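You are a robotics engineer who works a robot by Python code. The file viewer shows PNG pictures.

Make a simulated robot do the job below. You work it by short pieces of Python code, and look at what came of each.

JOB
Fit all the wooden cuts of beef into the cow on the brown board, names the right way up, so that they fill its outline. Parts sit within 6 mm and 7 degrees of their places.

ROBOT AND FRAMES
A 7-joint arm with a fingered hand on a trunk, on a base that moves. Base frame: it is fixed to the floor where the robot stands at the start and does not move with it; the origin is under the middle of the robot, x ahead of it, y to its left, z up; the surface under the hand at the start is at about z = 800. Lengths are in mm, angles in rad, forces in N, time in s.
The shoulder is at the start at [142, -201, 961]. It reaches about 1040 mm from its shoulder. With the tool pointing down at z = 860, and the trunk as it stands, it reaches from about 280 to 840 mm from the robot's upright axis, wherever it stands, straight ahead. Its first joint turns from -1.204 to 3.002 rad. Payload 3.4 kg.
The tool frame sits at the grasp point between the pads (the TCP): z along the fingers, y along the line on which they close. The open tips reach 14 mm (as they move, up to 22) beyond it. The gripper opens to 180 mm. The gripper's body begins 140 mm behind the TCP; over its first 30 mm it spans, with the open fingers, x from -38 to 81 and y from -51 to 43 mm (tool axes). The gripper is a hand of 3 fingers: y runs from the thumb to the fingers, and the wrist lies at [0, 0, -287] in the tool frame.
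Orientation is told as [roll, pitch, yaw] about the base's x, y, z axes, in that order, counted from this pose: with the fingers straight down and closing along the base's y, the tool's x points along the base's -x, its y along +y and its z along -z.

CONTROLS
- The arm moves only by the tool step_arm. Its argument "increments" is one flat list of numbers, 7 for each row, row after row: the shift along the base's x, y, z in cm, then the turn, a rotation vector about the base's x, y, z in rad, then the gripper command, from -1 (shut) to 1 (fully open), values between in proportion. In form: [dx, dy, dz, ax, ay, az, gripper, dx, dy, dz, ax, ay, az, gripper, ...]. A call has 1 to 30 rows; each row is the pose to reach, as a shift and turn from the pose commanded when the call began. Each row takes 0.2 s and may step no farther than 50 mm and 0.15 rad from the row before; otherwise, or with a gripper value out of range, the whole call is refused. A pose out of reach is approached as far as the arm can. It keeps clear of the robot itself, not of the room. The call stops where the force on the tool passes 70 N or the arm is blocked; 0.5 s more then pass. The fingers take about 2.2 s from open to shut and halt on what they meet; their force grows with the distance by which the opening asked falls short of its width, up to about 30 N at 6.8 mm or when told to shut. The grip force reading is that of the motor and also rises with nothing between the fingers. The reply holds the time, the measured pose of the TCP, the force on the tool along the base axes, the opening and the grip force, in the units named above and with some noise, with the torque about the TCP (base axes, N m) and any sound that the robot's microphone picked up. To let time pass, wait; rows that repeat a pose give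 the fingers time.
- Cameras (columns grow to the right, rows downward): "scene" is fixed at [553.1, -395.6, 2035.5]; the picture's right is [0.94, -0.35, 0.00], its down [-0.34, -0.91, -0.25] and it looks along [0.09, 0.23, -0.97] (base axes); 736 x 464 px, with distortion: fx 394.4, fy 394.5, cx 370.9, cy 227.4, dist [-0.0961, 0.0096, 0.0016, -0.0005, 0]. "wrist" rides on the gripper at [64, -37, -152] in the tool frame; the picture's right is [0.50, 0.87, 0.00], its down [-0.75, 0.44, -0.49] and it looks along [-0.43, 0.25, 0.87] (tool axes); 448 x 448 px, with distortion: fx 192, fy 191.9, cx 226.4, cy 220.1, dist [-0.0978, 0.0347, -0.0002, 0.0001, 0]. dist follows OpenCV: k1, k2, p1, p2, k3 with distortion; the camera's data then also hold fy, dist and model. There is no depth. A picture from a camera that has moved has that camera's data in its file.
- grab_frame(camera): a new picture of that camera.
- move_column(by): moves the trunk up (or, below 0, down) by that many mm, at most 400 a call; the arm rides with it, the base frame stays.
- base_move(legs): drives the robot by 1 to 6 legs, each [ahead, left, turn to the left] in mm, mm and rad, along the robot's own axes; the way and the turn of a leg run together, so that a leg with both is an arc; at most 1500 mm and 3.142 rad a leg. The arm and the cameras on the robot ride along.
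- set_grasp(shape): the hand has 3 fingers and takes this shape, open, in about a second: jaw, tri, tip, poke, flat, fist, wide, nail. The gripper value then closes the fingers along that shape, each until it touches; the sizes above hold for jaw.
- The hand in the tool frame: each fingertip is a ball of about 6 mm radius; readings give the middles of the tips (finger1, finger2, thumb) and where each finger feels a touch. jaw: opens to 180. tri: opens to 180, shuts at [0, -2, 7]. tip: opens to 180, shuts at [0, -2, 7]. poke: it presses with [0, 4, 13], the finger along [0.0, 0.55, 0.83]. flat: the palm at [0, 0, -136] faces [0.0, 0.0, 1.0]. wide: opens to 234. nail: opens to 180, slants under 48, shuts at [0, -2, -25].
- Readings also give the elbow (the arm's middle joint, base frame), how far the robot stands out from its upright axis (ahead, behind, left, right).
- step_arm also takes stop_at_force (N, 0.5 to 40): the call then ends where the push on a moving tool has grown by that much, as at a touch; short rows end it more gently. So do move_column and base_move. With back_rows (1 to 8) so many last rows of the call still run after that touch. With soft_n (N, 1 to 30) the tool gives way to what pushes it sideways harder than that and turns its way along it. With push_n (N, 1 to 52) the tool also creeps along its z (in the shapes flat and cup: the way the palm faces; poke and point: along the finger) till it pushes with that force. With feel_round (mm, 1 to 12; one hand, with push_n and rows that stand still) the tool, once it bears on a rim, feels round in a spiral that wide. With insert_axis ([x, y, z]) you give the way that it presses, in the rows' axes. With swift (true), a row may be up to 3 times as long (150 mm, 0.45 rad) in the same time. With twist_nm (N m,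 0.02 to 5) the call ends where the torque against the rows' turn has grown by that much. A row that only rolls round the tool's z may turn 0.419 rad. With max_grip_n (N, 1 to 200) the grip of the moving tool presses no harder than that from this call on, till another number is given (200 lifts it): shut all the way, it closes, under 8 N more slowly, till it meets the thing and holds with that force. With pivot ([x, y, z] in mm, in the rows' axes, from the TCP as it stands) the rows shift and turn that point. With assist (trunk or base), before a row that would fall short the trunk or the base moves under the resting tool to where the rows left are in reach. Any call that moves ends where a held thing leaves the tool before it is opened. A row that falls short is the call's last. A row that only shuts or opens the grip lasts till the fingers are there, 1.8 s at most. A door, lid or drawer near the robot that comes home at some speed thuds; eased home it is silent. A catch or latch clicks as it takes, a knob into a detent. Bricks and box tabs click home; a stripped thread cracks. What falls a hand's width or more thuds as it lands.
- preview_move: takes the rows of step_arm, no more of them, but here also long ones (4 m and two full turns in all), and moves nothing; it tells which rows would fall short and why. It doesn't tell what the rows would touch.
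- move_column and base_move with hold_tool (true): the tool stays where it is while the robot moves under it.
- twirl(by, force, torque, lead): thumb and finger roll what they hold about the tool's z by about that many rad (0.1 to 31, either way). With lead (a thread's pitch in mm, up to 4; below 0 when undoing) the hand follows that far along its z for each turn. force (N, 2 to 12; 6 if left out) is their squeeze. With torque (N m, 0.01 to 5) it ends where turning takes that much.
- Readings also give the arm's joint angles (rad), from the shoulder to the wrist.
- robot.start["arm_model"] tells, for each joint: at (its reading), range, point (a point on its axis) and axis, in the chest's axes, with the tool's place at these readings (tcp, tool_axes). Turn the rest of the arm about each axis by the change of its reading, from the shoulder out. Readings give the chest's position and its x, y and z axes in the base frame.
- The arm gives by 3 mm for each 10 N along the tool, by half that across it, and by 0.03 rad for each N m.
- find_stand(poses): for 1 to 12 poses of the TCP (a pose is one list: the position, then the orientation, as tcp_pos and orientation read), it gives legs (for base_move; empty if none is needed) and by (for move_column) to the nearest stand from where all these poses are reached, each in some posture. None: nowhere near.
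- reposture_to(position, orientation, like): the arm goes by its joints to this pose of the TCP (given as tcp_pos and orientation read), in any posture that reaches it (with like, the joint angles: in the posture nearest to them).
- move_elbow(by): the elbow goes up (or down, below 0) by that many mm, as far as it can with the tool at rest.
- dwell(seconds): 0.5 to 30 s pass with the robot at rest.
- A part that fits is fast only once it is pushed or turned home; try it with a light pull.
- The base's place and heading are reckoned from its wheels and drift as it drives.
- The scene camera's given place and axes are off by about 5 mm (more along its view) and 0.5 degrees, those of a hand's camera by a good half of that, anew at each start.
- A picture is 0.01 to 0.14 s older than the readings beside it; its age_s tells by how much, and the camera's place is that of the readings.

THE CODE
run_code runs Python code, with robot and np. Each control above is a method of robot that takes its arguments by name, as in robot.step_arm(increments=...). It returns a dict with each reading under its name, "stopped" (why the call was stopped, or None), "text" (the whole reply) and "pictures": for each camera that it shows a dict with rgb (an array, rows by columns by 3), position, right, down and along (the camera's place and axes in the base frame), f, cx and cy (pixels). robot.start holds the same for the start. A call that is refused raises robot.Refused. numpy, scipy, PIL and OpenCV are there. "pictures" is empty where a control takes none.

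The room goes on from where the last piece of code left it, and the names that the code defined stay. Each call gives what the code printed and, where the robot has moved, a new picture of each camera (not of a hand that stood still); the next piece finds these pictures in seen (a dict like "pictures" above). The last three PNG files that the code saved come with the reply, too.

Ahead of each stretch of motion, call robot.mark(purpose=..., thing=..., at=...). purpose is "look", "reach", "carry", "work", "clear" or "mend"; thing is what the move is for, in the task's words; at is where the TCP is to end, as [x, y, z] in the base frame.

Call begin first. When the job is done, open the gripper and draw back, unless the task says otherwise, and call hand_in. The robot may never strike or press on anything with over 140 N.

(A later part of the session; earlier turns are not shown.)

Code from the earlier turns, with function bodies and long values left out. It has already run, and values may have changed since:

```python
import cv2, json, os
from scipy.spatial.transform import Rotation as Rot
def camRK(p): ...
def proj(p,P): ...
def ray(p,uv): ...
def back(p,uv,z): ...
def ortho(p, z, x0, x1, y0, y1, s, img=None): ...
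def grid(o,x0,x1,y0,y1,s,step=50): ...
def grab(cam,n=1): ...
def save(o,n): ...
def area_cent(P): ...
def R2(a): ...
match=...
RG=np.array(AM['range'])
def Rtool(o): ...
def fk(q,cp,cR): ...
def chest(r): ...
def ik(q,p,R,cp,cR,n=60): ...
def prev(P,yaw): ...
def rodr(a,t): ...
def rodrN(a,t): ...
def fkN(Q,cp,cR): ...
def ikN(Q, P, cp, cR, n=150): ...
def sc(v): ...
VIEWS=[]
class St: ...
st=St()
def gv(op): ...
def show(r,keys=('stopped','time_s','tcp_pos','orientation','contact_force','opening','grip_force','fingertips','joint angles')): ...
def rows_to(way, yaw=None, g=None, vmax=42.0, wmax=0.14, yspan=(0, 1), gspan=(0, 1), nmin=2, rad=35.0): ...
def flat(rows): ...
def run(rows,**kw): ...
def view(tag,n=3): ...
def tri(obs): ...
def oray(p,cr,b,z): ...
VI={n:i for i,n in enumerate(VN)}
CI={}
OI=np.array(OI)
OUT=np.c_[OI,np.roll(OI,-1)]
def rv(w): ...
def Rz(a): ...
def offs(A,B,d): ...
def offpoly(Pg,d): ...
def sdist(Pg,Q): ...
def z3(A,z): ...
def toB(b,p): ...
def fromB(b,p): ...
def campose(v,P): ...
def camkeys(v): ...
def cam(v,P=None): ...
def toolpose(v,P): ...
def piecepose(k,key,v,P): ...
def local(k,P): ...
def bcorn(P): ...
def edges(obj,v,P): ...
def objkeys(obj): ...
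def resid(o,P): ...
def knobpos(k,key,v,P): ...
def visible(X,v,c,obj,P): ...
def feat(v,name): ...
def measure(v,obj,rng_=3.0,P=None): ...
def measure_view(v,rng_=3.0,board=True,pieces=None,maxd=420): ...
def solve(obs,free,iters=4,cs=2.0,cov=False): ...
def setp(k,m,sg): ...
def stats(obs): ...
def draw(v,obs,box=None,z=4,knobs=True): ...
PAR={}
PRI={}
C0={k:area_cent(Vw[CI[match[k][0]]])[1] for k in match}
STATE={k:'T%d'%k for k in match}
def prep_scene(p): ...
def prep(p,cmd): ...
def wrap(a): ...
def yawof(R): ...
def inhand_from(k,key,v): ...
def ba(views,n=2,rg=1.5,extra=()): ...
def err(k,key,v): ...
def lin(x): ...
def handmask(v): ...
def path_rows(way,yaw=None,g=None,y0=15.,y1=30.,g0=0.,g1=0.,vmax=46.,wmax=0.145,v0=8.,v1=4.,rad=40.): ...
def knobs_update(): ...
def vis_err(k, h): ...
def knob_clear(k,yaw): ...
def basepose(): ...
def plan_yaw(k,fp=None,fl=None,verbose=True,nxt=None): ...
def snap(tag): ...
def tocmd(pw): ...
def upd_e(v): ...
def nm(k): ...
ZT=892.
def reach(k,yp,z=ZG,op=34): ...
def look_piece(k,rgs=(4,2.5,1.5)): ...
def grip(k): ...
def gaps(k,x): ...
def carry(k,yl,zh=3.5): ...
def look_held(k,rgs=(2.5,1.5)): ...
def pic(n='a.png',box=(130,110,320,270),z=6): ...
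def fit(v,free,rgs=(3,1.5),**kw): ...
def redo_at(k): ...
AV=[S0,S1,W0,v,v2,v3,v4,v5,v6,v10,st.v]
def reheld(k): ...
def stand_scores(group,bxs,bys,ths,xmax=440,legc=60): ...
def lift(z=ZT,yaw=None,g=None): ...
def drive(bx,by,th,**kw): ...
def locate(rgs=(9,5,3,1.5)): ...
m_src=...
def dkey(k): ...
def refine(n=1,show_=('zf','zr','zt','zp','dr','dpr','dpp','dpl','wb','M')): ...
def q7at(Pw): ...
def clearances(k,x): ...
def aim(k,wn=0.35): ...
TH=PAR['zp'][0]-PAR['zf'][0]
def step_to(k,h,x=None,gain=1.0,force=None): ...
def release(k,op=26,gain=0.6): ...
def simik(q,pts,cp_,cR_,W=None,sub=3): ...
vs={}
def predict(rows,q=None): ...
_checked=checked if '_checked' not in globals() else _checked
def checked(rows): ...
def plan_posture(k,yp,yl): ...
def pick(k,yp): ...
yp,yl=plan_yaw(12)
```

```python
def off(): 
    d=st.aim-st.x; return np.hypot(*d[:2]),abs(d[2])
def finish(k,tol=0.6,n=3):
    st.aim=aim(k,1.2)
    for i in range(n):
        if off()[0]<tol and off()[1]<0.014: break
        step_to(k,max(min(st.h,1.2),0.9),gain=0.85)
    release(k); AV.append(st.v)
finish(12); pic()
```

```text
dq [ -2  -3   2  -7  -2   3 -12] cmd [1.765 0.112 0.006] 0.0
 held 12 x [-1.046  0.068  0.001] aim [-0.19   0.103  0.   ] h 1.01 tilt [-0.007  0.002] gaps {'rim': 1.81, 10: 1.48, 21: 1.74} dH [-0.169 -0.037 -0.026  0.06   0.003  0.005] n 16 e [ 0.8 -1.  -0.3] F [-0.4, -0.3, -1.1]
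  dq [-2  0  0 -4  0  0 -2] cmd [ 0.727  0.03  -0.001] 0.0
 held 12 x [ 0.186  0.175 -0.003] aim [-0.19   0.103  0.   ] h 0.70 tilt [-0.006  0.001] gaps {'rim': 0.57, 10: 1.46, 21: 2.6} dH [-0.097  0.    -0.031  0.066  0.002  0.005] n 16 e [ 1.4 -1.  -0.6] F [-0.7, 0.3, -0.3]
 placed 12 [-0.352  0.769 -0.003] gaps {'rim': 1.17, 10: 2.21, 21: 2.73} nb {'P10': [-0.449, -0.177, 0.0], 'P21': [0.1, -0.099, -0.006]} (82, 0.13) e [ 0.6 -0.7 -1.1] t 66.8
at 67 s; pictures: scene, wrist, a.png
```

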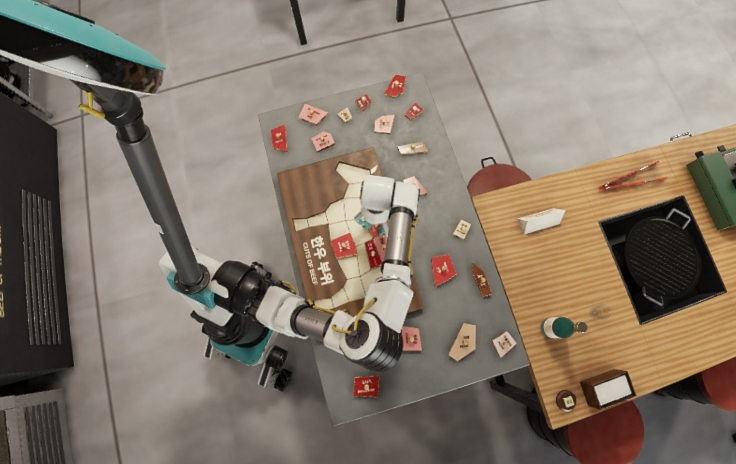

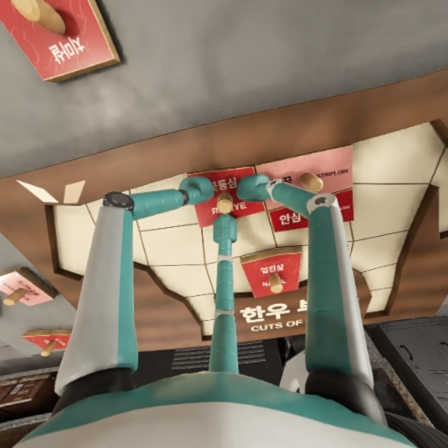

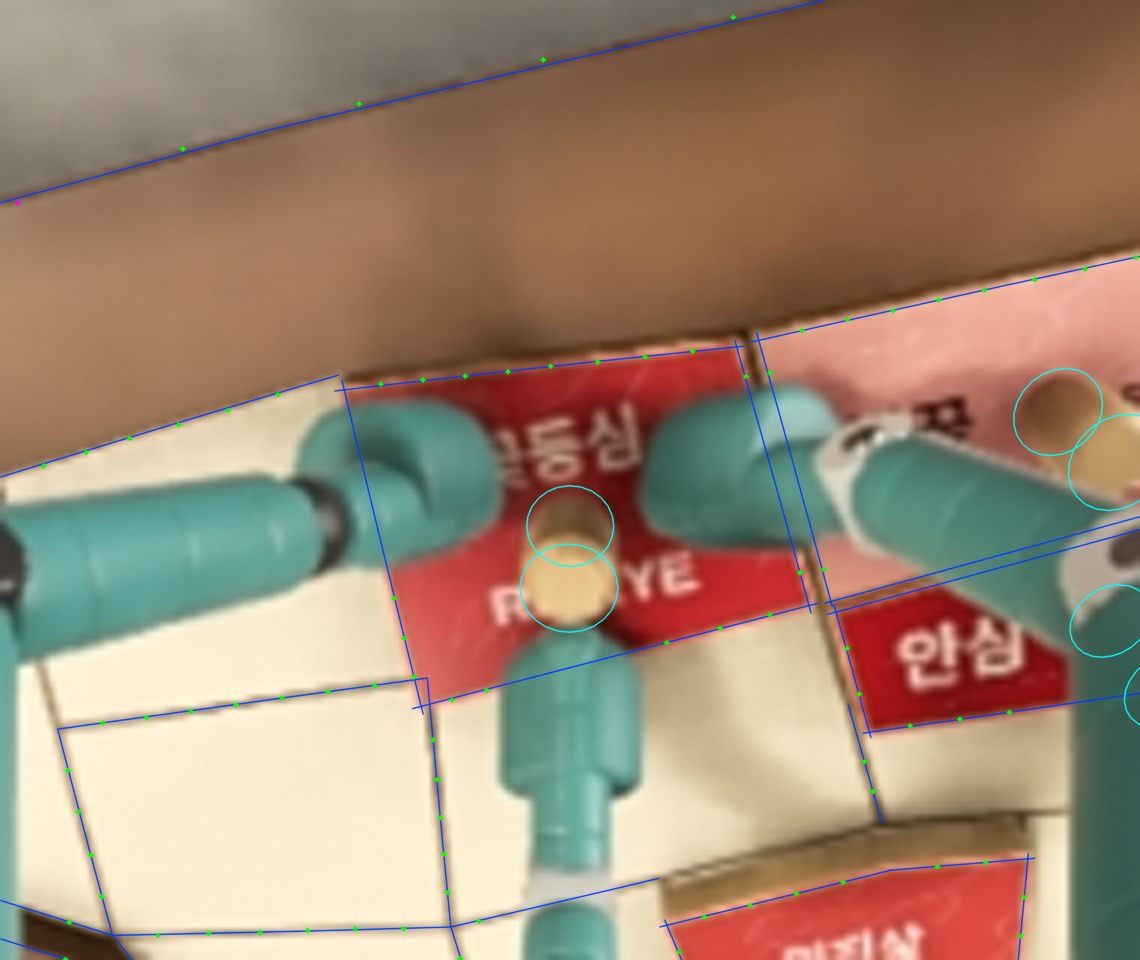

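```python
m_src=m_src.replace("'bout':0.35","'bout':0.6"); exec(m_src)
def release(k,op=26):
    if st.h>1.3: step_to(k,0.6,gain=0.7)
    robot.mark(purpose='clear',thing=nm(k),at=[float(st.p[0]),float(st.p[1]),ZT])
    r=run([(st.p.copy(),st.yaw,gv(op))]); key='P%d'%k; setp(key,[*(C0[k]+st.x[:2]),st.x[2]],[.8,.8,.03]); STATE[k]=key
    v=snap('rel%d'%k); ob=fit(v,[key],(2.5,1.5)); nb=[STATE[j] for j in clearances(k,PAR[key]) if j!='rim']; old={n:PAR[n].copy() for n in nb}
    for n in nb: PRI[n]=(PAR[n].copy(),np.array([.3,.3,.008]))
    ob=fit(v,[key]+nb,(1.5,1.5)); upd_e(v); st.v=v; st.ob=ob; x=PAR[key]-np.r_[C0[k],0]
    print(' placed',k,x.round(3),'gaps',gaps(k,x),'nb',{n:(PAR[n]-old[n]).round(3).tolist() for n in nb},v['st'].get('piece'),'e',st.e.round(1),'t',r['time_s']); PRI[key]=(PAR[key].copy(),np.array([1,1,.03])); return v
def table():
    print({k:(PAR[key]-np.r_[C0[k],0]).round(3).tolist() for k,key in STATE.items() if key[0]=='P'})
ob,sd=refine(1); upd_e(st.v); table()
yp,yl=plan_yaw(14); plan_posture(14,yp,yl)
pick(14,yp); carry(14,yl,zh=6); show(st.r); pic(box=(60,40,390,320),z=4.5)
```

```text
{'line': (980, 0.05), 'rimtop': (289, 0.19), 'rimbot': (650, 0.19), 'bout': (494, 0.27), 'piece': (1563, 0.12), 'rimwall': (466, 0.18)}
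{'zf': [813.55], 'zr': [823.62], 'zt': [809.1], 'zp': [826.0], 'dr': [0.03], 'dpr': [1.48], 'dpp': [1.2], 'dpl': [0.69], 'wb': [-0.03, -0.12], 'M': [0.0012, 0.0012, 0.0006, 2.1382, 1.0003, 0.5894]}
{10: [-0.06, -0.087, 0.001], 12: [-0.215, 0.772, -0.003], 19: [0.025, 0.832, 0.012], 21: [-0.03, -0.115, 0.002]}
piece 14 round yaw now 2.33 pick 1.25 place 4.36 vis 0.27 clear 42.9 q7 0.84 -1.82 margins [0.5 0.3] [0.  0.1]
   pick [ 0.63  2.27 -0.65  1.59 -0.87  1.29  0.72] margin 0.30 j2 elbow [ 506. -476. 1202.]
   place [ 1.52  2.11 -0.74  2.2  -1.13  1.76 -1.76] margin 0.25 j6 elbow [ 446. -586. 1068.]
  pred q [ 0.63  2.27 -0.65  1.59 -0.87  1.29  0.73] margin 0.30 j2 elbow [ 509. -474. 1201.] min z 1201.0 rows 12
 at 14 off [-1.57 -1.22] z 830.0 moved [ 0.122  0.056 -0.   ] n 17 e [ 2.   1.  -0.7] {'line': (19, 0.07), 'rimtop': (12, 0.16), 'rimbot': (7, 0.2), 'rimwall': (4, 0.31), 'bout': (12, 0.04), 'piece': (67, 0.12)} F [0.0, 0.4, 0.8]
 grip 14 op 14.0 14.4 knob [-0.67 -1.5 ] H [ -0.298  -1.472   1.927 -19.247   0.004  -0.019] turned 0.008 n 19 F [0.5, 0.6, -0.4]
  pred q [ 1.49  2.11 -0.72  2.19 -1.11  1.76 -1.75] margin 0.25 j6 elbow [ 448. -585. 1074.] min z 1074.0 rows 27
 held 14 x [-1.155 -0.896 -0.01 ] aim [ 0.135  0.197 -0.004] h 19.02 tilt [-0.012  0.013] gaps {'rim': -0.53, 10: 3.59, 21: 2.14} dH [ 0.116 -0.153 -0.005  0.166 -0.006  0.004] n 21 e [ 0.2 -0.6 -0.7] F [0.3, -0.5, -0.3]
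{'stopped': None, 'time_s': 76.9, 'tcp_pos': [600.2, -268.6, 863.3], 'orientation': [-0.003, 0.001, -1.943], 'contact_force': [0.3, -0.5, -0.3], 'opening': 14.3, 'grip_force': 14.9, 'fingertips': [[9.4, 5.3, 6.0], [-7.8, 4.5, 6.6], [-0.4, -9.7, 6.1]], 'joint angles': [1.381, 2.197, -0.688, 2.199, -1.079, 1.66, -1.801]}
at 77 s; pictures: scene, wrist, b.png, a.png
```

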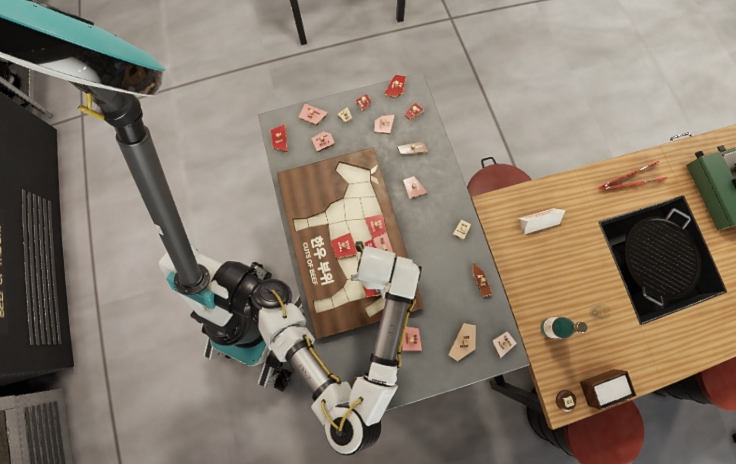

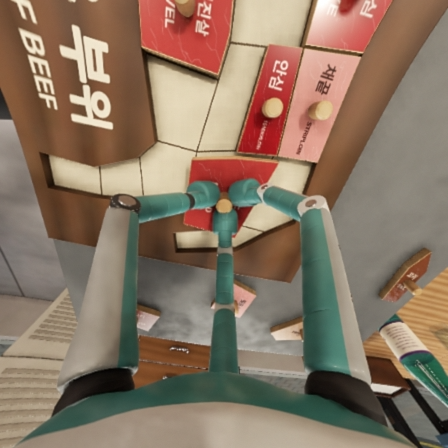

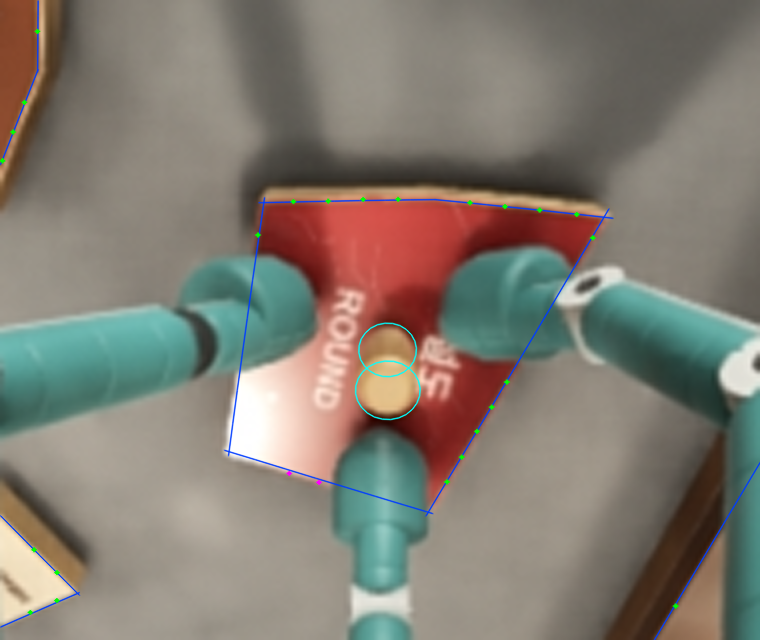

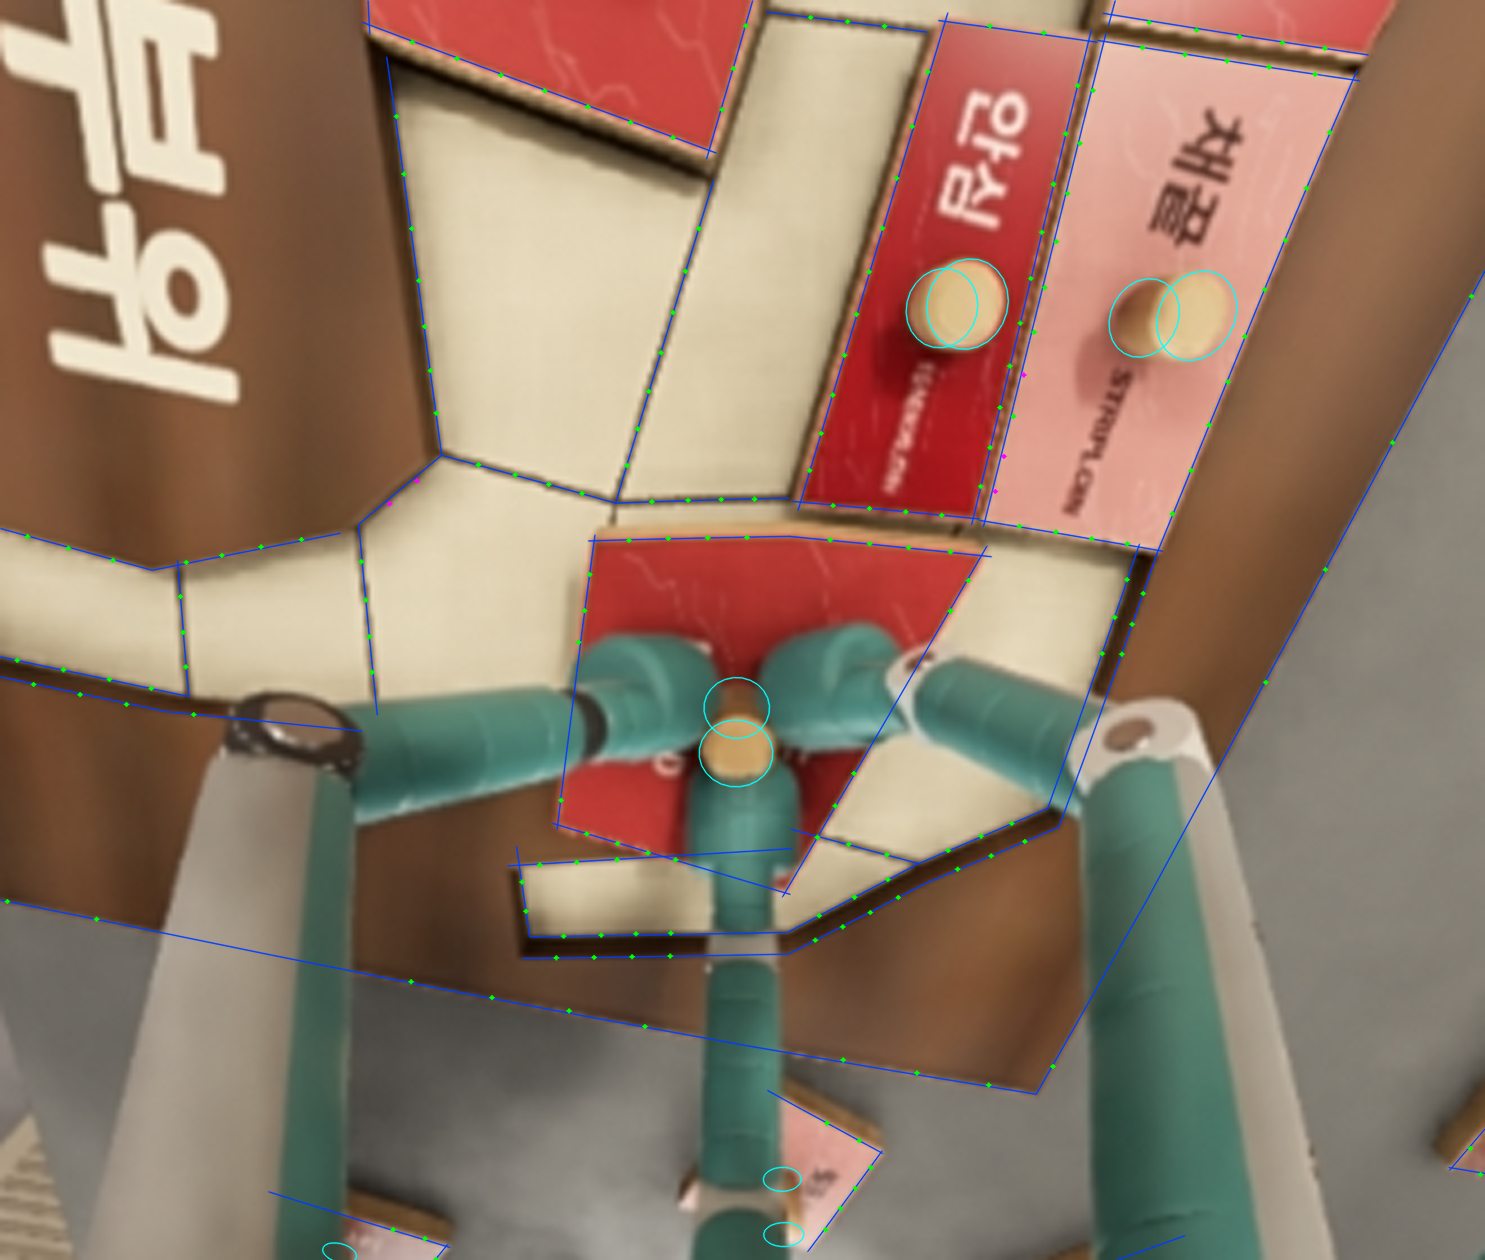

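```python
def mingap(k,x): return min([g.min() for g in clearances(k,np.r_[C0[k]+x[:2],x[2]]).values()]+[9])
def insert(k,need=0.05,tries=3):
    step_to(k,TH+1.8,gain=0.8)
    for i in range(tries):
        if off()[0]<0.9 and off()[1]<0.015 and mingap(k,st.x+0.5*(st.aim-st.x))>need: break
        step_to(k,min(st.h,TH+1.6),gain=0.75)
    step_to(k,1.0,gain=0.8,force=4)
    return st.h<3.0 and not st.r['stopped']
AV.append(st.v)
if insert(14): finish(14)
pic()
```

```text
dq [-4 -5 -7  4 -8 -9  5] cmd [1.031 0.874 0.004] -4.9
 held 14 x [ 0.085  0.11  -0.01 ] aim [ 0.135  0.197 -0.004] h 14.71 tilt [-0.015  0.011] gaps {'rim': 0.66, 10: 2.04, 21: 1.24} dH [ 0.117 -0.15  -0.005  0.171 -0.005  0.003] n 21 e [ 0.4 -0.5 -0.2] F [-0.2, -0.3, -0.6]
  dq [ 14   0 -45  17 -23 -26 -10] cmd [0.04  0.07  0.005] -13.7
 held 14 x [ 0.113 -0.37   0.   ] aim [ 0.135  0.197 -0.004] h 1.42 tilt [-0.015  0.012] gaps {'rim': 0.44, 10: 2.3, 21: 1.62} dH [-0.091 -0.242 -0.003  0.184 -0.004  0.003] n 22 e [ 0.4 -1.2  0.2] F [1.0, 2.9, 0.2]
  dq [0 0 0 0 0 0 0] cmd [-0.051  0.335 -0.002] -0.8
 held 14 x [ 0.074 -0.376  0.001] aim [ 0.041  0.108 -0.002] h 1.15 tilt [-0.016  0.012] gaps {'rim': 0.42, 10: 2.33, 21: 1.62} dH [-0.115 -0.263 -0.003  0.173 -0.004  0.002] n 22 e [ 0.4 -1.6  0.8] F [0.6, 2.2, 0.4]
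 placed 14 [ 0.688 -0.335  0.   ] gaps {'rim': 0.58, 10: 2.13, 21: 1.78} nb {'P10': [0.224, 0.058, 0.003], 'P21': [-0.048, 0.205, 0.003]} (118, 0.18) e [ 1.  -1.4 -0. ] t 81.0
at 81 s; pictures: scene, wrist, a.png
```

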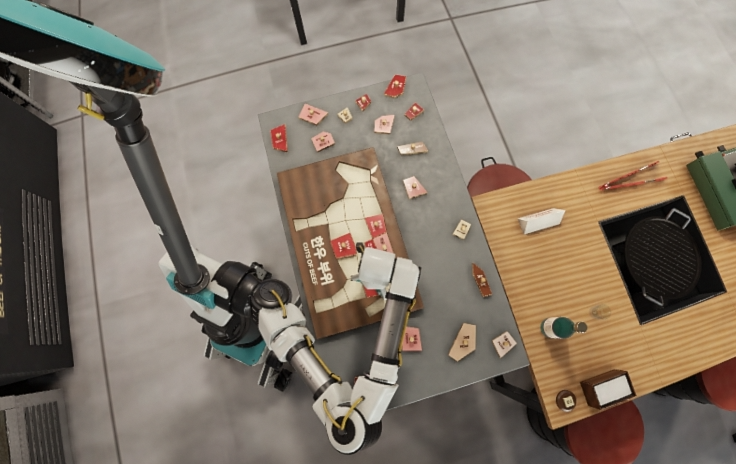

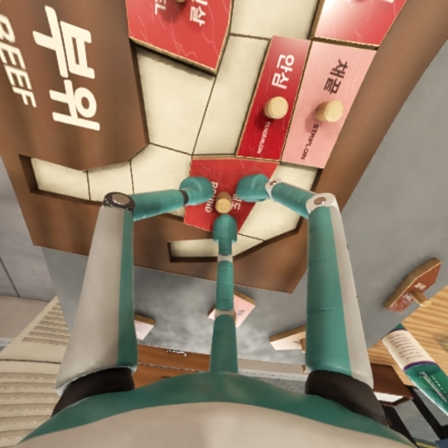

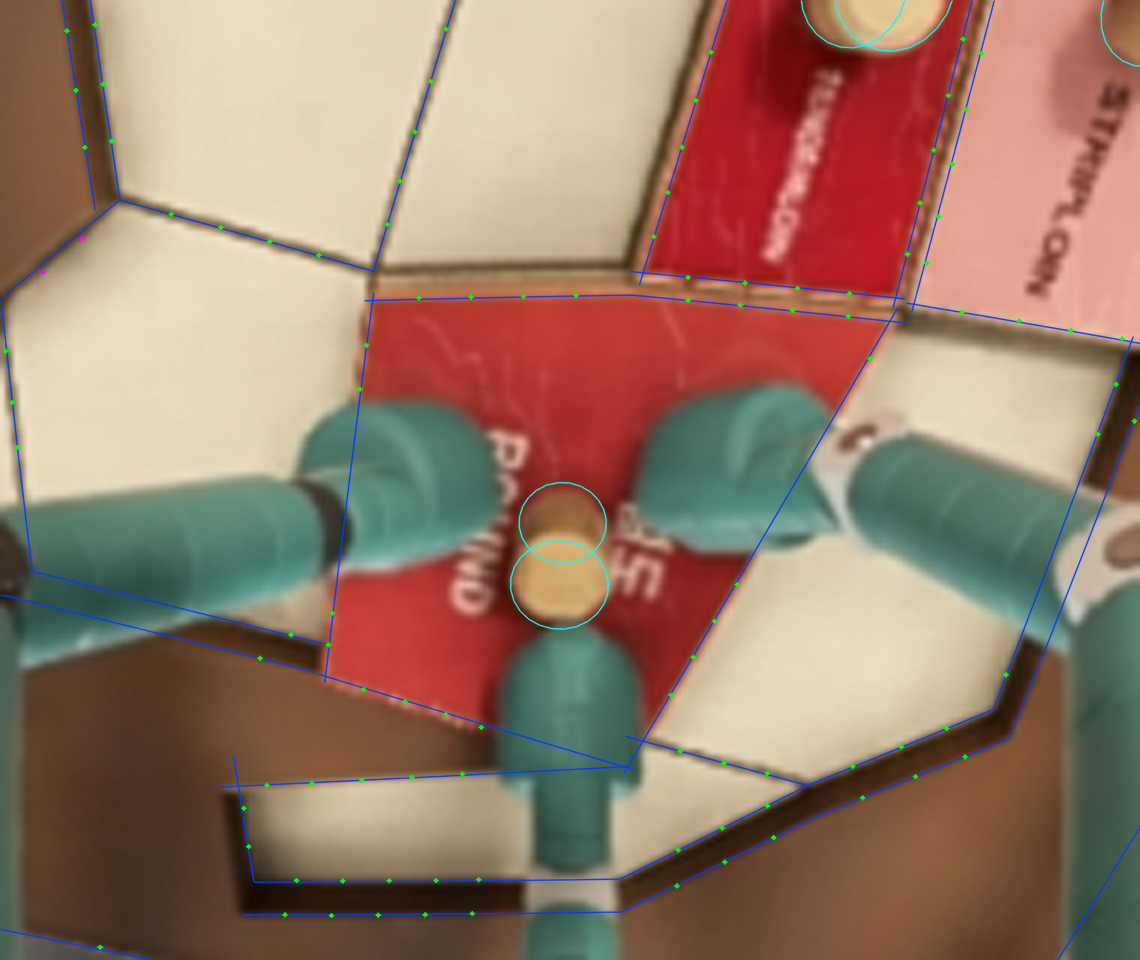

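```python
GAP=0.45
def step_to(k,h,x=None,gain=1.0,force=None,hold=3,rate=3.2,**kw):
    x=st.aim if x is None else x; d=(x-st.x)*gain; Rb=R2(-PAR[st.B][2]); p1=st.p+np.r_[Rb@d[:2],0]; y=st.yaw+d[2]; dz=h-st.h
    n=max(1,int(np.ceil(abs(dz)/rate))); ts=np.arange(1,n+1)/n
    if h<TH<st.h+1 and n>1: ts=np.r_[min(0.6,max(st.h-TH-.8,0))/abs(dz),ts]
    rows=[(p1+[0,0,dz*t],y,st.g) for t in ts]; rows+=[rows[-1]]*hold
    q=np.array(st.r['joint angles']); r=run(rows,**({} if force is None else dict(stop_at_force=force)),**kw)
    print('  dq',np.round((np.array(r['joint angles'])-q)*1000).astype(int),'cmd',d.round(3),round(dz,1))
    return look_held(k)
def clearances(k,x):
    W=PAR['V'].reshape(-1,2); L=offpoly(local(k,PAR),-GAP); Pg=L@R2(x[2]).T+x[:2]; out={}; ci=CI[match[k][0]]
    rim=offpoly(W[OI],0.05); oi=set(OI.tolist())
    for j,key in [('rim',None)]+list(STATE.items()):
        if j=='rim': sh=[n for n,i in enumerate(ci) if i in oi]; f=lambda Q:-sdist(rim,Q)
        else:
            if j==k or key[0]!='P': continue
            sh=[n for n,i in enumerate(ci) if i in CI[match[j][0]]]; y=PAR[key]; Qp=offpoly(local(j,PAR),-GAP)@R2(y[2]).T+y[:2]; f=lambda Q:sdist(Qp,Q)
        if not sh: continue
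        pts=[Pg[n] for n in sh] if len(sh)==1 else []
        for n in sh:
            m=(n+1)%len(ci)
            if m in sh and (j!='rim' or ((OUT[:,0]==ci[n])&(OUT[:,1]==ci[m])).any()):
                t=(Pg[m]-Pg[n]); t/=np.linalg.norm(t); pts+=[Pg[n]+1.5*t,Pg[m]-1.5*t]
        if pts: out[j]=f(np.array(pts))
    return out
ob,sd=refine(1); upd_e(st.v); table()
yp,yl=plan_yaw(15); plan_posture(15,yp,yl)
pick(15,yp); pic('c.png'); AV.append(st.v)
```

```text
{'line': (1045, 0.06), 'rimtop': (324, 0.19), 'rimbot': (719, 0.19), 'bout': (545, 0.25), 'piece': (1876, 0.13), 'rimwall': (522, 0.17)}
{'zf': [813.45], 'zr': [823.47], 'zt': [808.98], 'zp': [825.85], 'dr': [0.11], 'dpr': [1.45], 'dpp': [1.27], 'dpl': [0.73], 'wb': [-0.03, -0.17], 'M': [0.0011, 0.0014, 0.0004, 2.1629, 0.9808, 0.7255]}
{10: [0.115, -0.126, 0.003], 12: [-0.252, 0.588, -0.001], 14: [0.677, -0.394, 0.0], 19: [-0.009, 0.796, 0.012], 21: [-0.067, -0.079, 0.003]}
piece 15 tail yaw now 4.35 pick 4.39 place 3.05 vis 0.30 clear 25.9 q7 -2.68 -0.72 margins [0.53 0.25] [0.  0.1]
   pick [ 0.71  1.78 -0.21  1.07 -1.44  1.76 -2.57] margin 0.25 j6 elbow [ 583. -496. 1052.]
   place [ 1.56  2.33 -0.88  2.17 -1.12  1.71 -0.72] margin 0.23 j2 elbow [ 362. -603. 1088.]
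  pred q [ 0.73  1.77 -0.19  1.07 -1.47  1.78 -2.56] margin 0.23 j6 elbow [ 582. -499. 1044.] min z 1044.0 rows 13
 at 15 off [-0.72 -1.78] z 827.9 moved [-0.823 -0.727  0.003] n 19 e [ 0.7 -0.2 -1.8] {'piece': (34, 0.08)} F [-0.8, -0.1, 0.8]
 grip 15 op 13.6 14.5 knob [-0.22  0.18] H [ -0.506   0.224  -3.012 -19.833   0.009  -0.003] turned 0.038 n 15 F [-0.2, 0.3, 0.5]
at 86 s; pictures: scene, wrist, b.png, c.png
```

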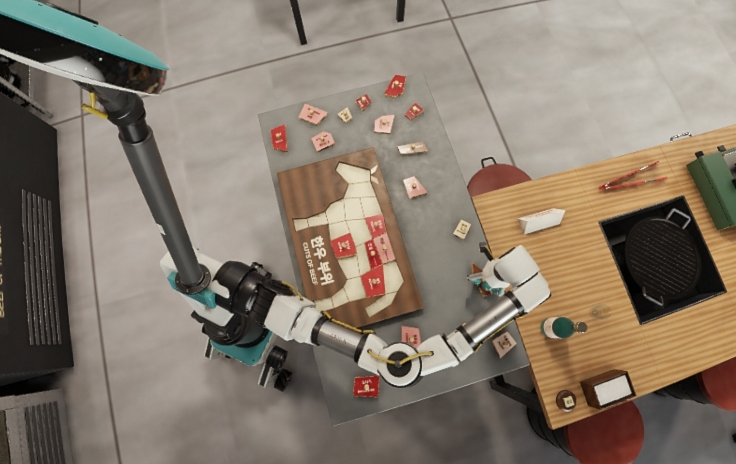

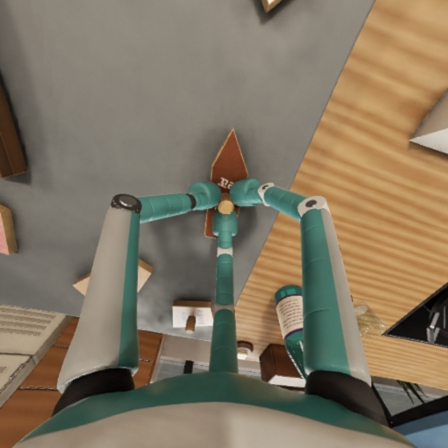

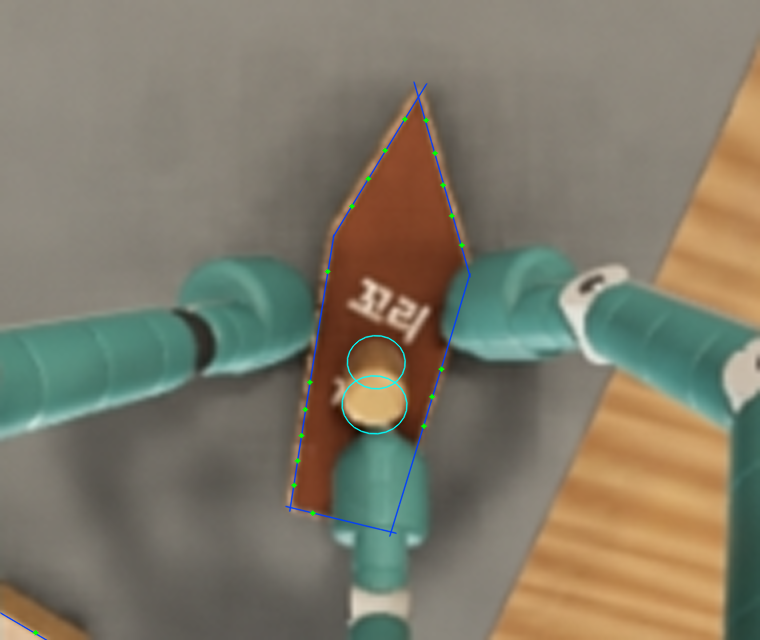

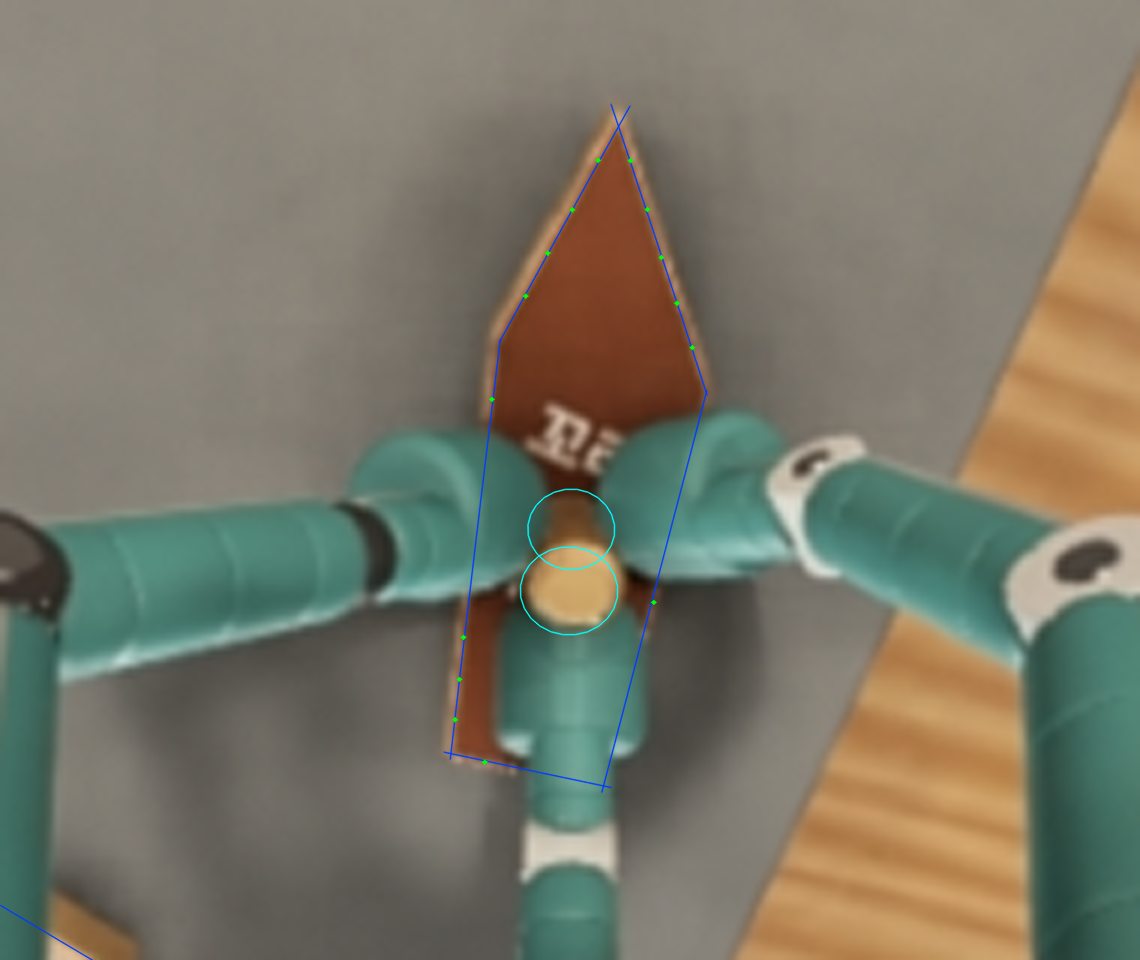

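```python
st.e=np.array([0.7,-0.6,-0.5])
carry(15,yl,zh=4); AV.append(st.v); ob,sd=refine(1); TH=PAR['zp'][0]-PAR['zf'][0]; reheld(15); show(st.r); st.ob=fit(st.v,[STATE[15]],(1.5,)); pic(box=(100,70,350,290),z=6)
```

```text
pred q [ 1.45  2.43 -0.86  2.18 -1.06  1.6  -0.74] margin 0.13 j2 elbow [ 342. -590. 1125.] min z 1075.0 rows 16
STOPPED stopped in row 10: the held thing left the tool; the commanded pose is now the measured one
Traceback (most recent call last):
  File "code58", line 3, in <module>
    carry(15,yl,zh=4); AV.append(st.v); ob,sd=refine(1); TH=PAR['zp'][0]-PAR['zf'][0]; reheld(15); show(st.r); st.ob=fit(st.v,[STATE[15]],(1.5,)); pic(box=(100,70,350,290),z=6)
    ~~~~~^^^^^^^^^^^^
RuntimeError: stopped in row 10: the held thing left the tool; the commanded pose is now the measured one
at 88 s; pictures: scene, wrist
```

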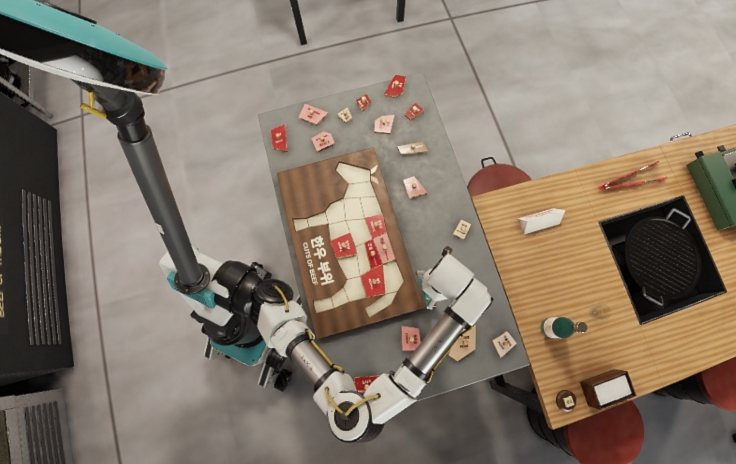

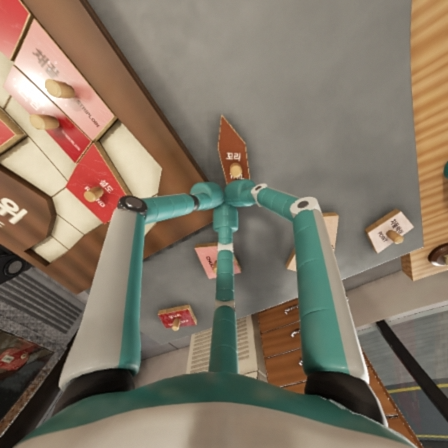

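```python
print(st.r['text'])
for x in VIEWS:
    if x['tag'].startswith(('grip','held','over')): print(x['tag'],x['r']['opening'],x['r']['grip_force'],x['r']['fingertips'],x['r'].get('touch'))
ims=[cv2.resize(x['rgb'][170:235,185:265],None,fx=7,fy=7,interpolation=cv2.INTER_CUBIC) for x in VIEWS if x['tag'].startswith('grip')]
save(np.vstack([np.hstack(ims[:3]),np.hstack(ims[3:6])]),'a.png')
```

```text
time_s: 88.2
tcp_pos: [743.5, -354.5, 898.9]
orientation: [0.002, -0.003, -2.709]
contact_force: [0.3, 0.7, 0.0]
torque: [0.0, 0.1, 0.0]
opening: 0.0
grip_force: 0.0
shape: jaw
fingertips: [[5.5, 2.1, 8.1], [-4.3, 2.7, 8.8], [-0.8, -7.9, 8.3]]
joint angles: [1.176, 2.208, -0.689, 1.691, -1.112, 1.682, -1.497]
elbow: [448.1, -555.7, 1135.9]
joints allow a turn about the tool's z of: [4.712, -1.571]
trunk travel left (down, up): [-82.0, 460.0]
robot x, y, heading: [65.7, -197.6, 0.789]
stands out: [460.0, 282.0, 269.0, 703.0]
chest position: [159.9, -112.5, 974.9]
chest axes: [[0.6407, 0.6532, -0.4035], [-0.7117, 0.7024, 0.007], [0.288, 0.2827, 0.9149]]
heard: thud
stopped in row 10: the held thing left the tool; the commanded pose is now the measured one
grip19 12.8 15.2 [[7.9, 5.6, 6.8], [-8.8, 4.7, 6.5], [-0.4, -11.1, 5.8]] [[5.2, 3.5, 7.0], [-5.5, 2.9, 6.9], [0.4, -8.3, 6.3]]
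over19 12.4 15.0 [[8.7, 4.8, 6.9], [-7.9, 5.7, 7.2], [-0.4, -11.1, 5.8]] [[5.9, 2.6, 7.4], [-5.0, 2.5, 7.1], [0.4, -7.2, 5.7]]
grip21 11.1 14.6 [[9.8, 6.1, 6.5], [-10.3, 6.1, 5.8], [-1.0, -7.5, 6.3]] [[7.3, 5.5, 7.6], [-6.1, 4.2, 6.4], [0.3, -3.7, 5.6]]
held21 11.1 15.2 [[9.0, 5.6, 5.8], [-9.0, 6.4, 5.5], [-1.0, -7.5, 6.3]] [[6.4, 4.5, 5.8], [-8.0, 3.7, 5.3], [0.3, -5.3, 6.4]]
held21 11.1 14.9 [[9.0, 5.6, 5.8], [-9.0, 6.4, 5.5], [-1.0, -7.5, 6.3]] [[5.8, 5.0, 5.3], [-7.0, 3.9, 6.5], [-0.2, -4.9, 6.1]]
held21 11.1 15.1 [[9.0, 5.6, 5.8], [-9.0, 6.4, 5.5], [-1.0, -7.5, 6.3]] [[6.4, 6.0, 6.1], [-6.7, 4.6, 6.1], [0.4, -5.6, 6.5]]
held21 11.1 15.5 [[9.0, 5.6, 5.8], [-9.0, 6.4, 5.5], [-1.0, -7.5, 6.3]] [[6.1, 4.6, 6.2], [-7.1, 4.3, 6.2], [0.4, -4.8, 6.4]]
grip10 12.6 15.3 [[9.6, 5.8, 6.9], [-8.3, 6.4, 6.1], [0.5, -9.1, 5.6]] [[7.4, 3.9, 6.1], [-5.9, 4.9, 6.4], [0.3, -5.7, 6.0]]
held10 11.7 15.1 [[9.6, 5.8, 6.9], [-8.3, 6.4, 6.1], [0.5, -9.1, 5.6]] [[5.8, 3.8, 7.0], [-6.5, 5.0, 5.5], [-0.4, -5.3, 6.5]]
held10 11.8 15.3 [[9.6, 5.8, 6.9], [-8.3, 6.4, 6.1], [0.5, -9.1, 5.6]] [[5.8, 2.9, 5.9], [-6.4, 3.5, 5.2], [-0.9, -6.1, 6.5]]
held10 11.5 14.4 [[9.6, 5.8, 6.9], [-8.3, 6.4, 6.1], [0.5, -9.1, 5.6]] [[6.6, 4.2, 7.1], [-5.7, 4.7, 6.0], [-0.3, -6.1, 5.5]]
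held10 11.6 14.8 [[9.6, 5.8, 6.9], [-8.3, 6.4, 6.1], [0.5, -9.1, 5.6]] [[6.5, 3.9, 7.3], [-6.5, 4.9, 5.5], [0.2, -6.5, 5.9]]
held10 11.6 14.7 [[9.6, 5.8, 6.9], [-8.3, 6.4, 6.1], [0.5, -9.1, 5.6]] [[6.2, 3.8, 6.5], [-6.4, 4.5, 5.9], [0.0, -6.6, 6.0]]
grip12 10.8 10.2 [[9.7, 5.5, 7.3], [-7.6, 5.8, 7.0], [-0.9, -10.4, 6.2]] [[6.7, 4.2, 7.6], [-5.4, 3.6, 7.2], [0.3, -6.9, 5.8]]
held12 9.9 10.8 [[8.8, 6.0, 6.2], [-9.1, 5.6, 6.3], [0.1, -9.6, 7.1]] [[5.8, 4.3, 5.8], [-5.3, 3.4, 7.2], [-0.2, -7.5, 6.1]]
held12 9.9 10.8 [[8.8, 6.0, 6.2], [-9.1, 5.6, 6.3], [0.1, -9.6, 7.1]] [[6.2, 4.1, 6.3], [-5.2, 3.2, 7.3], [0.2, -6.8, 6.8]]
held12 9.9 10.0 [[8.8, 6.0, 6.2], [-9.1, 5.6, 6.3], [0.1, -9.6, 7.1]] [[6.0, 3.2, 5.9], [-4.8, 3.2, 6.3], [-0.2, -7.8, 6.8]]
held12 9.9 9.8 [[8.8, 6.0, 6.2], [-9.1, 5.6, 6.3], [0.1, -9.6, 7.1]] [[5.7, 3.6, 7.0], [-5.9, 2.6, 7.0], [0.4, -7.4, 7.1]]
grip14 14.0 14.4 [[9.4, 5.3, 6.0], [-7.8, 4.5, 6.6], [-0.4, -9.7, 6.1]] [[6.0, 3.9, 5.5], [-3.8, 2.8, 5.8], [0.2, -8.0, 6.4]]
held14 14.3 14.9 [[9.4, 5.3, 6.0], [-7.8, 4.5, 6.6], [-0.4, -9.7, 6.1]] [[6.0, 3.0, 5.9], [-4.6, 3.0, 6.2], [-0.2, -7.9, 5.8]]
held14 14.3 14.8 [[9.4, 5.3, 6.0], [-7.8, 4.5, 6.6], [-0.4, -9.7, 6.1]] [[6.4, 3.1, 5.3], [-5.1, 3.0, 6.0], [0.1, -7.2, 5.8]]
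held14 14.3 15.1 [[9.4, 5.3, 6.0], [-7.3, 5.0, 6.0], [0.1, -12.1, 6.3]] [[6.1, 2.7, 5.2], [-3.8, 2.1, 6.0], [0.0, -8.7, 6.5]]
held14 14.3 14.6 [[9.4, 5.3, 6.0], [-7.3, 5.0, 6.0], [0.1, -12.1, 6.3]] [[6.1, 2.9, 5.9], [-3.5, 2.6, 6.2], [0.2, -8.2, 6.2]]
grip15 13.6 14.5 [[9.0, 5.8, 7.2], [-9.6, 4.7, 7.1], [0.3, -9.7, 5.3]] [[7.3, 4.1, 6.9], [-5.4, 3.2, 6.3], [-0.1, -7.5, 6.1]]
at 88 s; pictures: a.png
```

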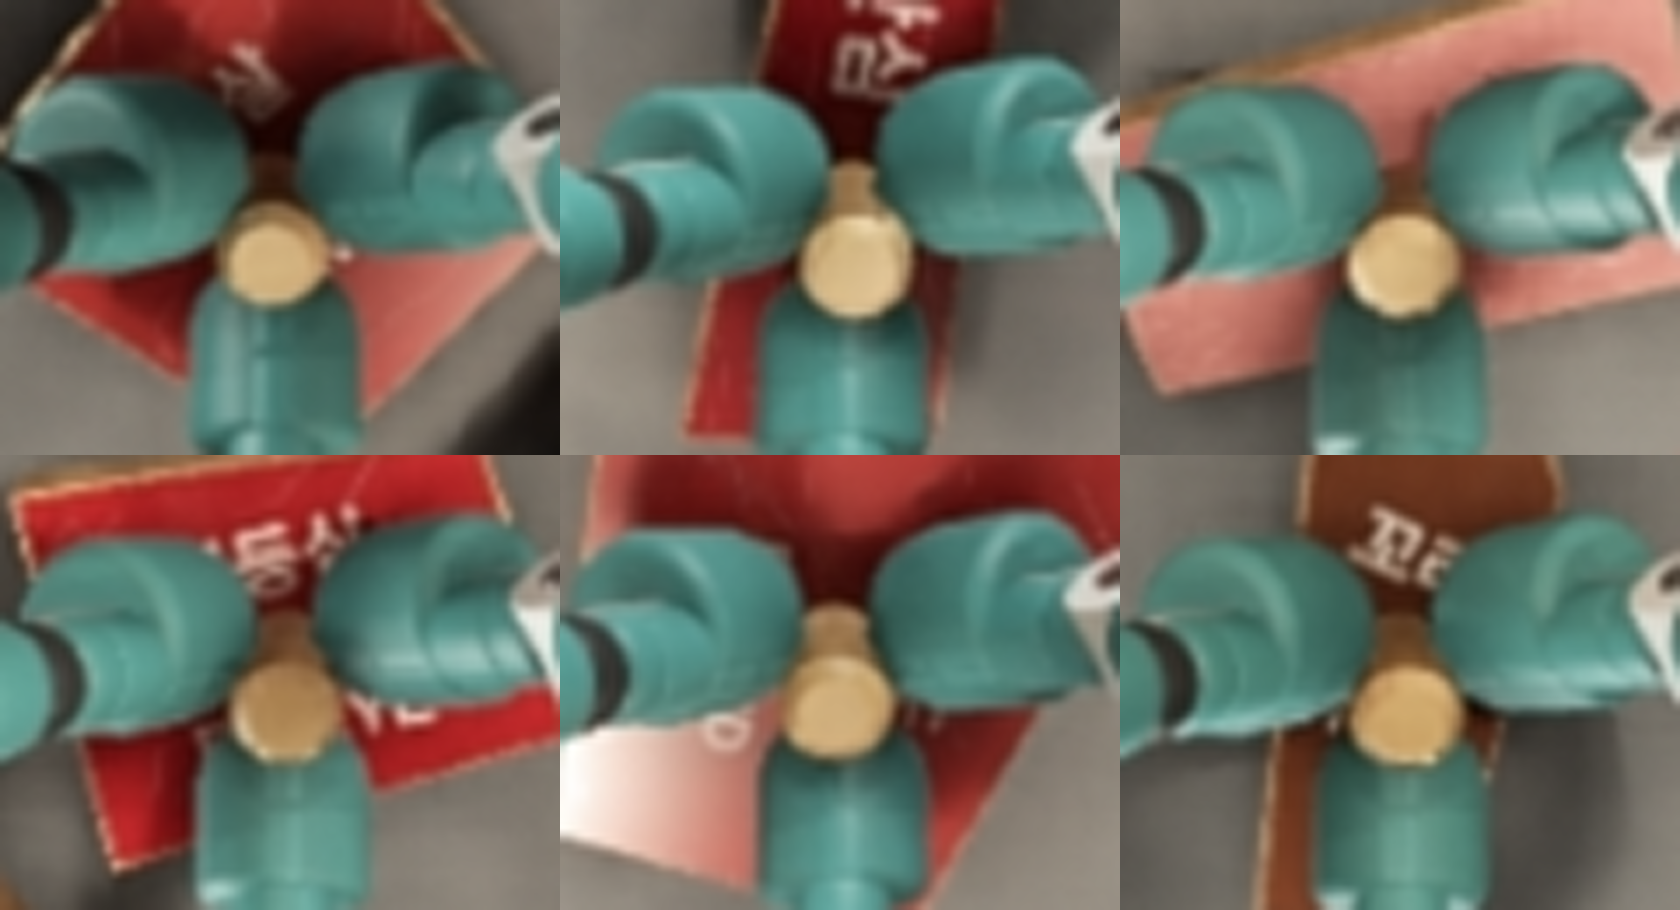

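```python
del STATE[15]; x=snap('drop'); q=cam(x); zt=PAR['zt'][0]
kn=back(q,(236,171),zt+21)[0]; tip=back(q,(222,115),zt)[0]; l=PAR['V'].reshape(-1,2)[VI['T6']]-C0[15]
th=np.arctan2(*(tip-kn)[1::-1])-np.arctan2(l[1],l[0]); setp('T15b',[*kn[:2],wrap(th)],[5,5,.1]); STATE[15]='T15b'; x['state']=dict(STATE)
ob=fit(x,['T15b'],(4,2.5,1.5)); upd_e(x); st.v=x; st.ob=ob; print(PAR['T15b'],x['st'],st.e,st.p,st.yaw,st.g); pic(box=(0,0,448,330),z=3.5)
print('board dist',sdist(bcorn(PAR),PAR['T15b'][None,:2]))
yp,yl=plan_yaw(15); plan_posture(15,yp,yl)
```

```text
[ 758.8366 -346.7962    0.9464] {'line': (9, 0.12), 'rimtop': (13, 0.38), 'rimbot': (16, 0.47), 'rimwall': (6, 0.26), 'bout': (17, 0.28), 'piece': (90, 0.16)} [-2.6658  1.169   1.3589] [ 743.5 -354.5  898.9] 3.5741853071795866 -1.0
board dist [40.8281]
piece 15 tail yaw now 3.57 pick 3.56 place 2.62 vis 0.29 clear 25.3 q7 -1.47 -0.28 margins [0.42 0.25] [0.  0.1]
   pick [ 1.21  2.14 -0.83  1.73 -1.19  1.56 -1.47] margin 0.42 j2 elbow [ 463. -562. 1114.]
   place [ 1.31  2.55 -0.88  2.18 -0.99  1.46 -0.46] margin 0.02 j2 elbow [ 319. -567. 1172.]
at 88 s; pictures: a.png
```

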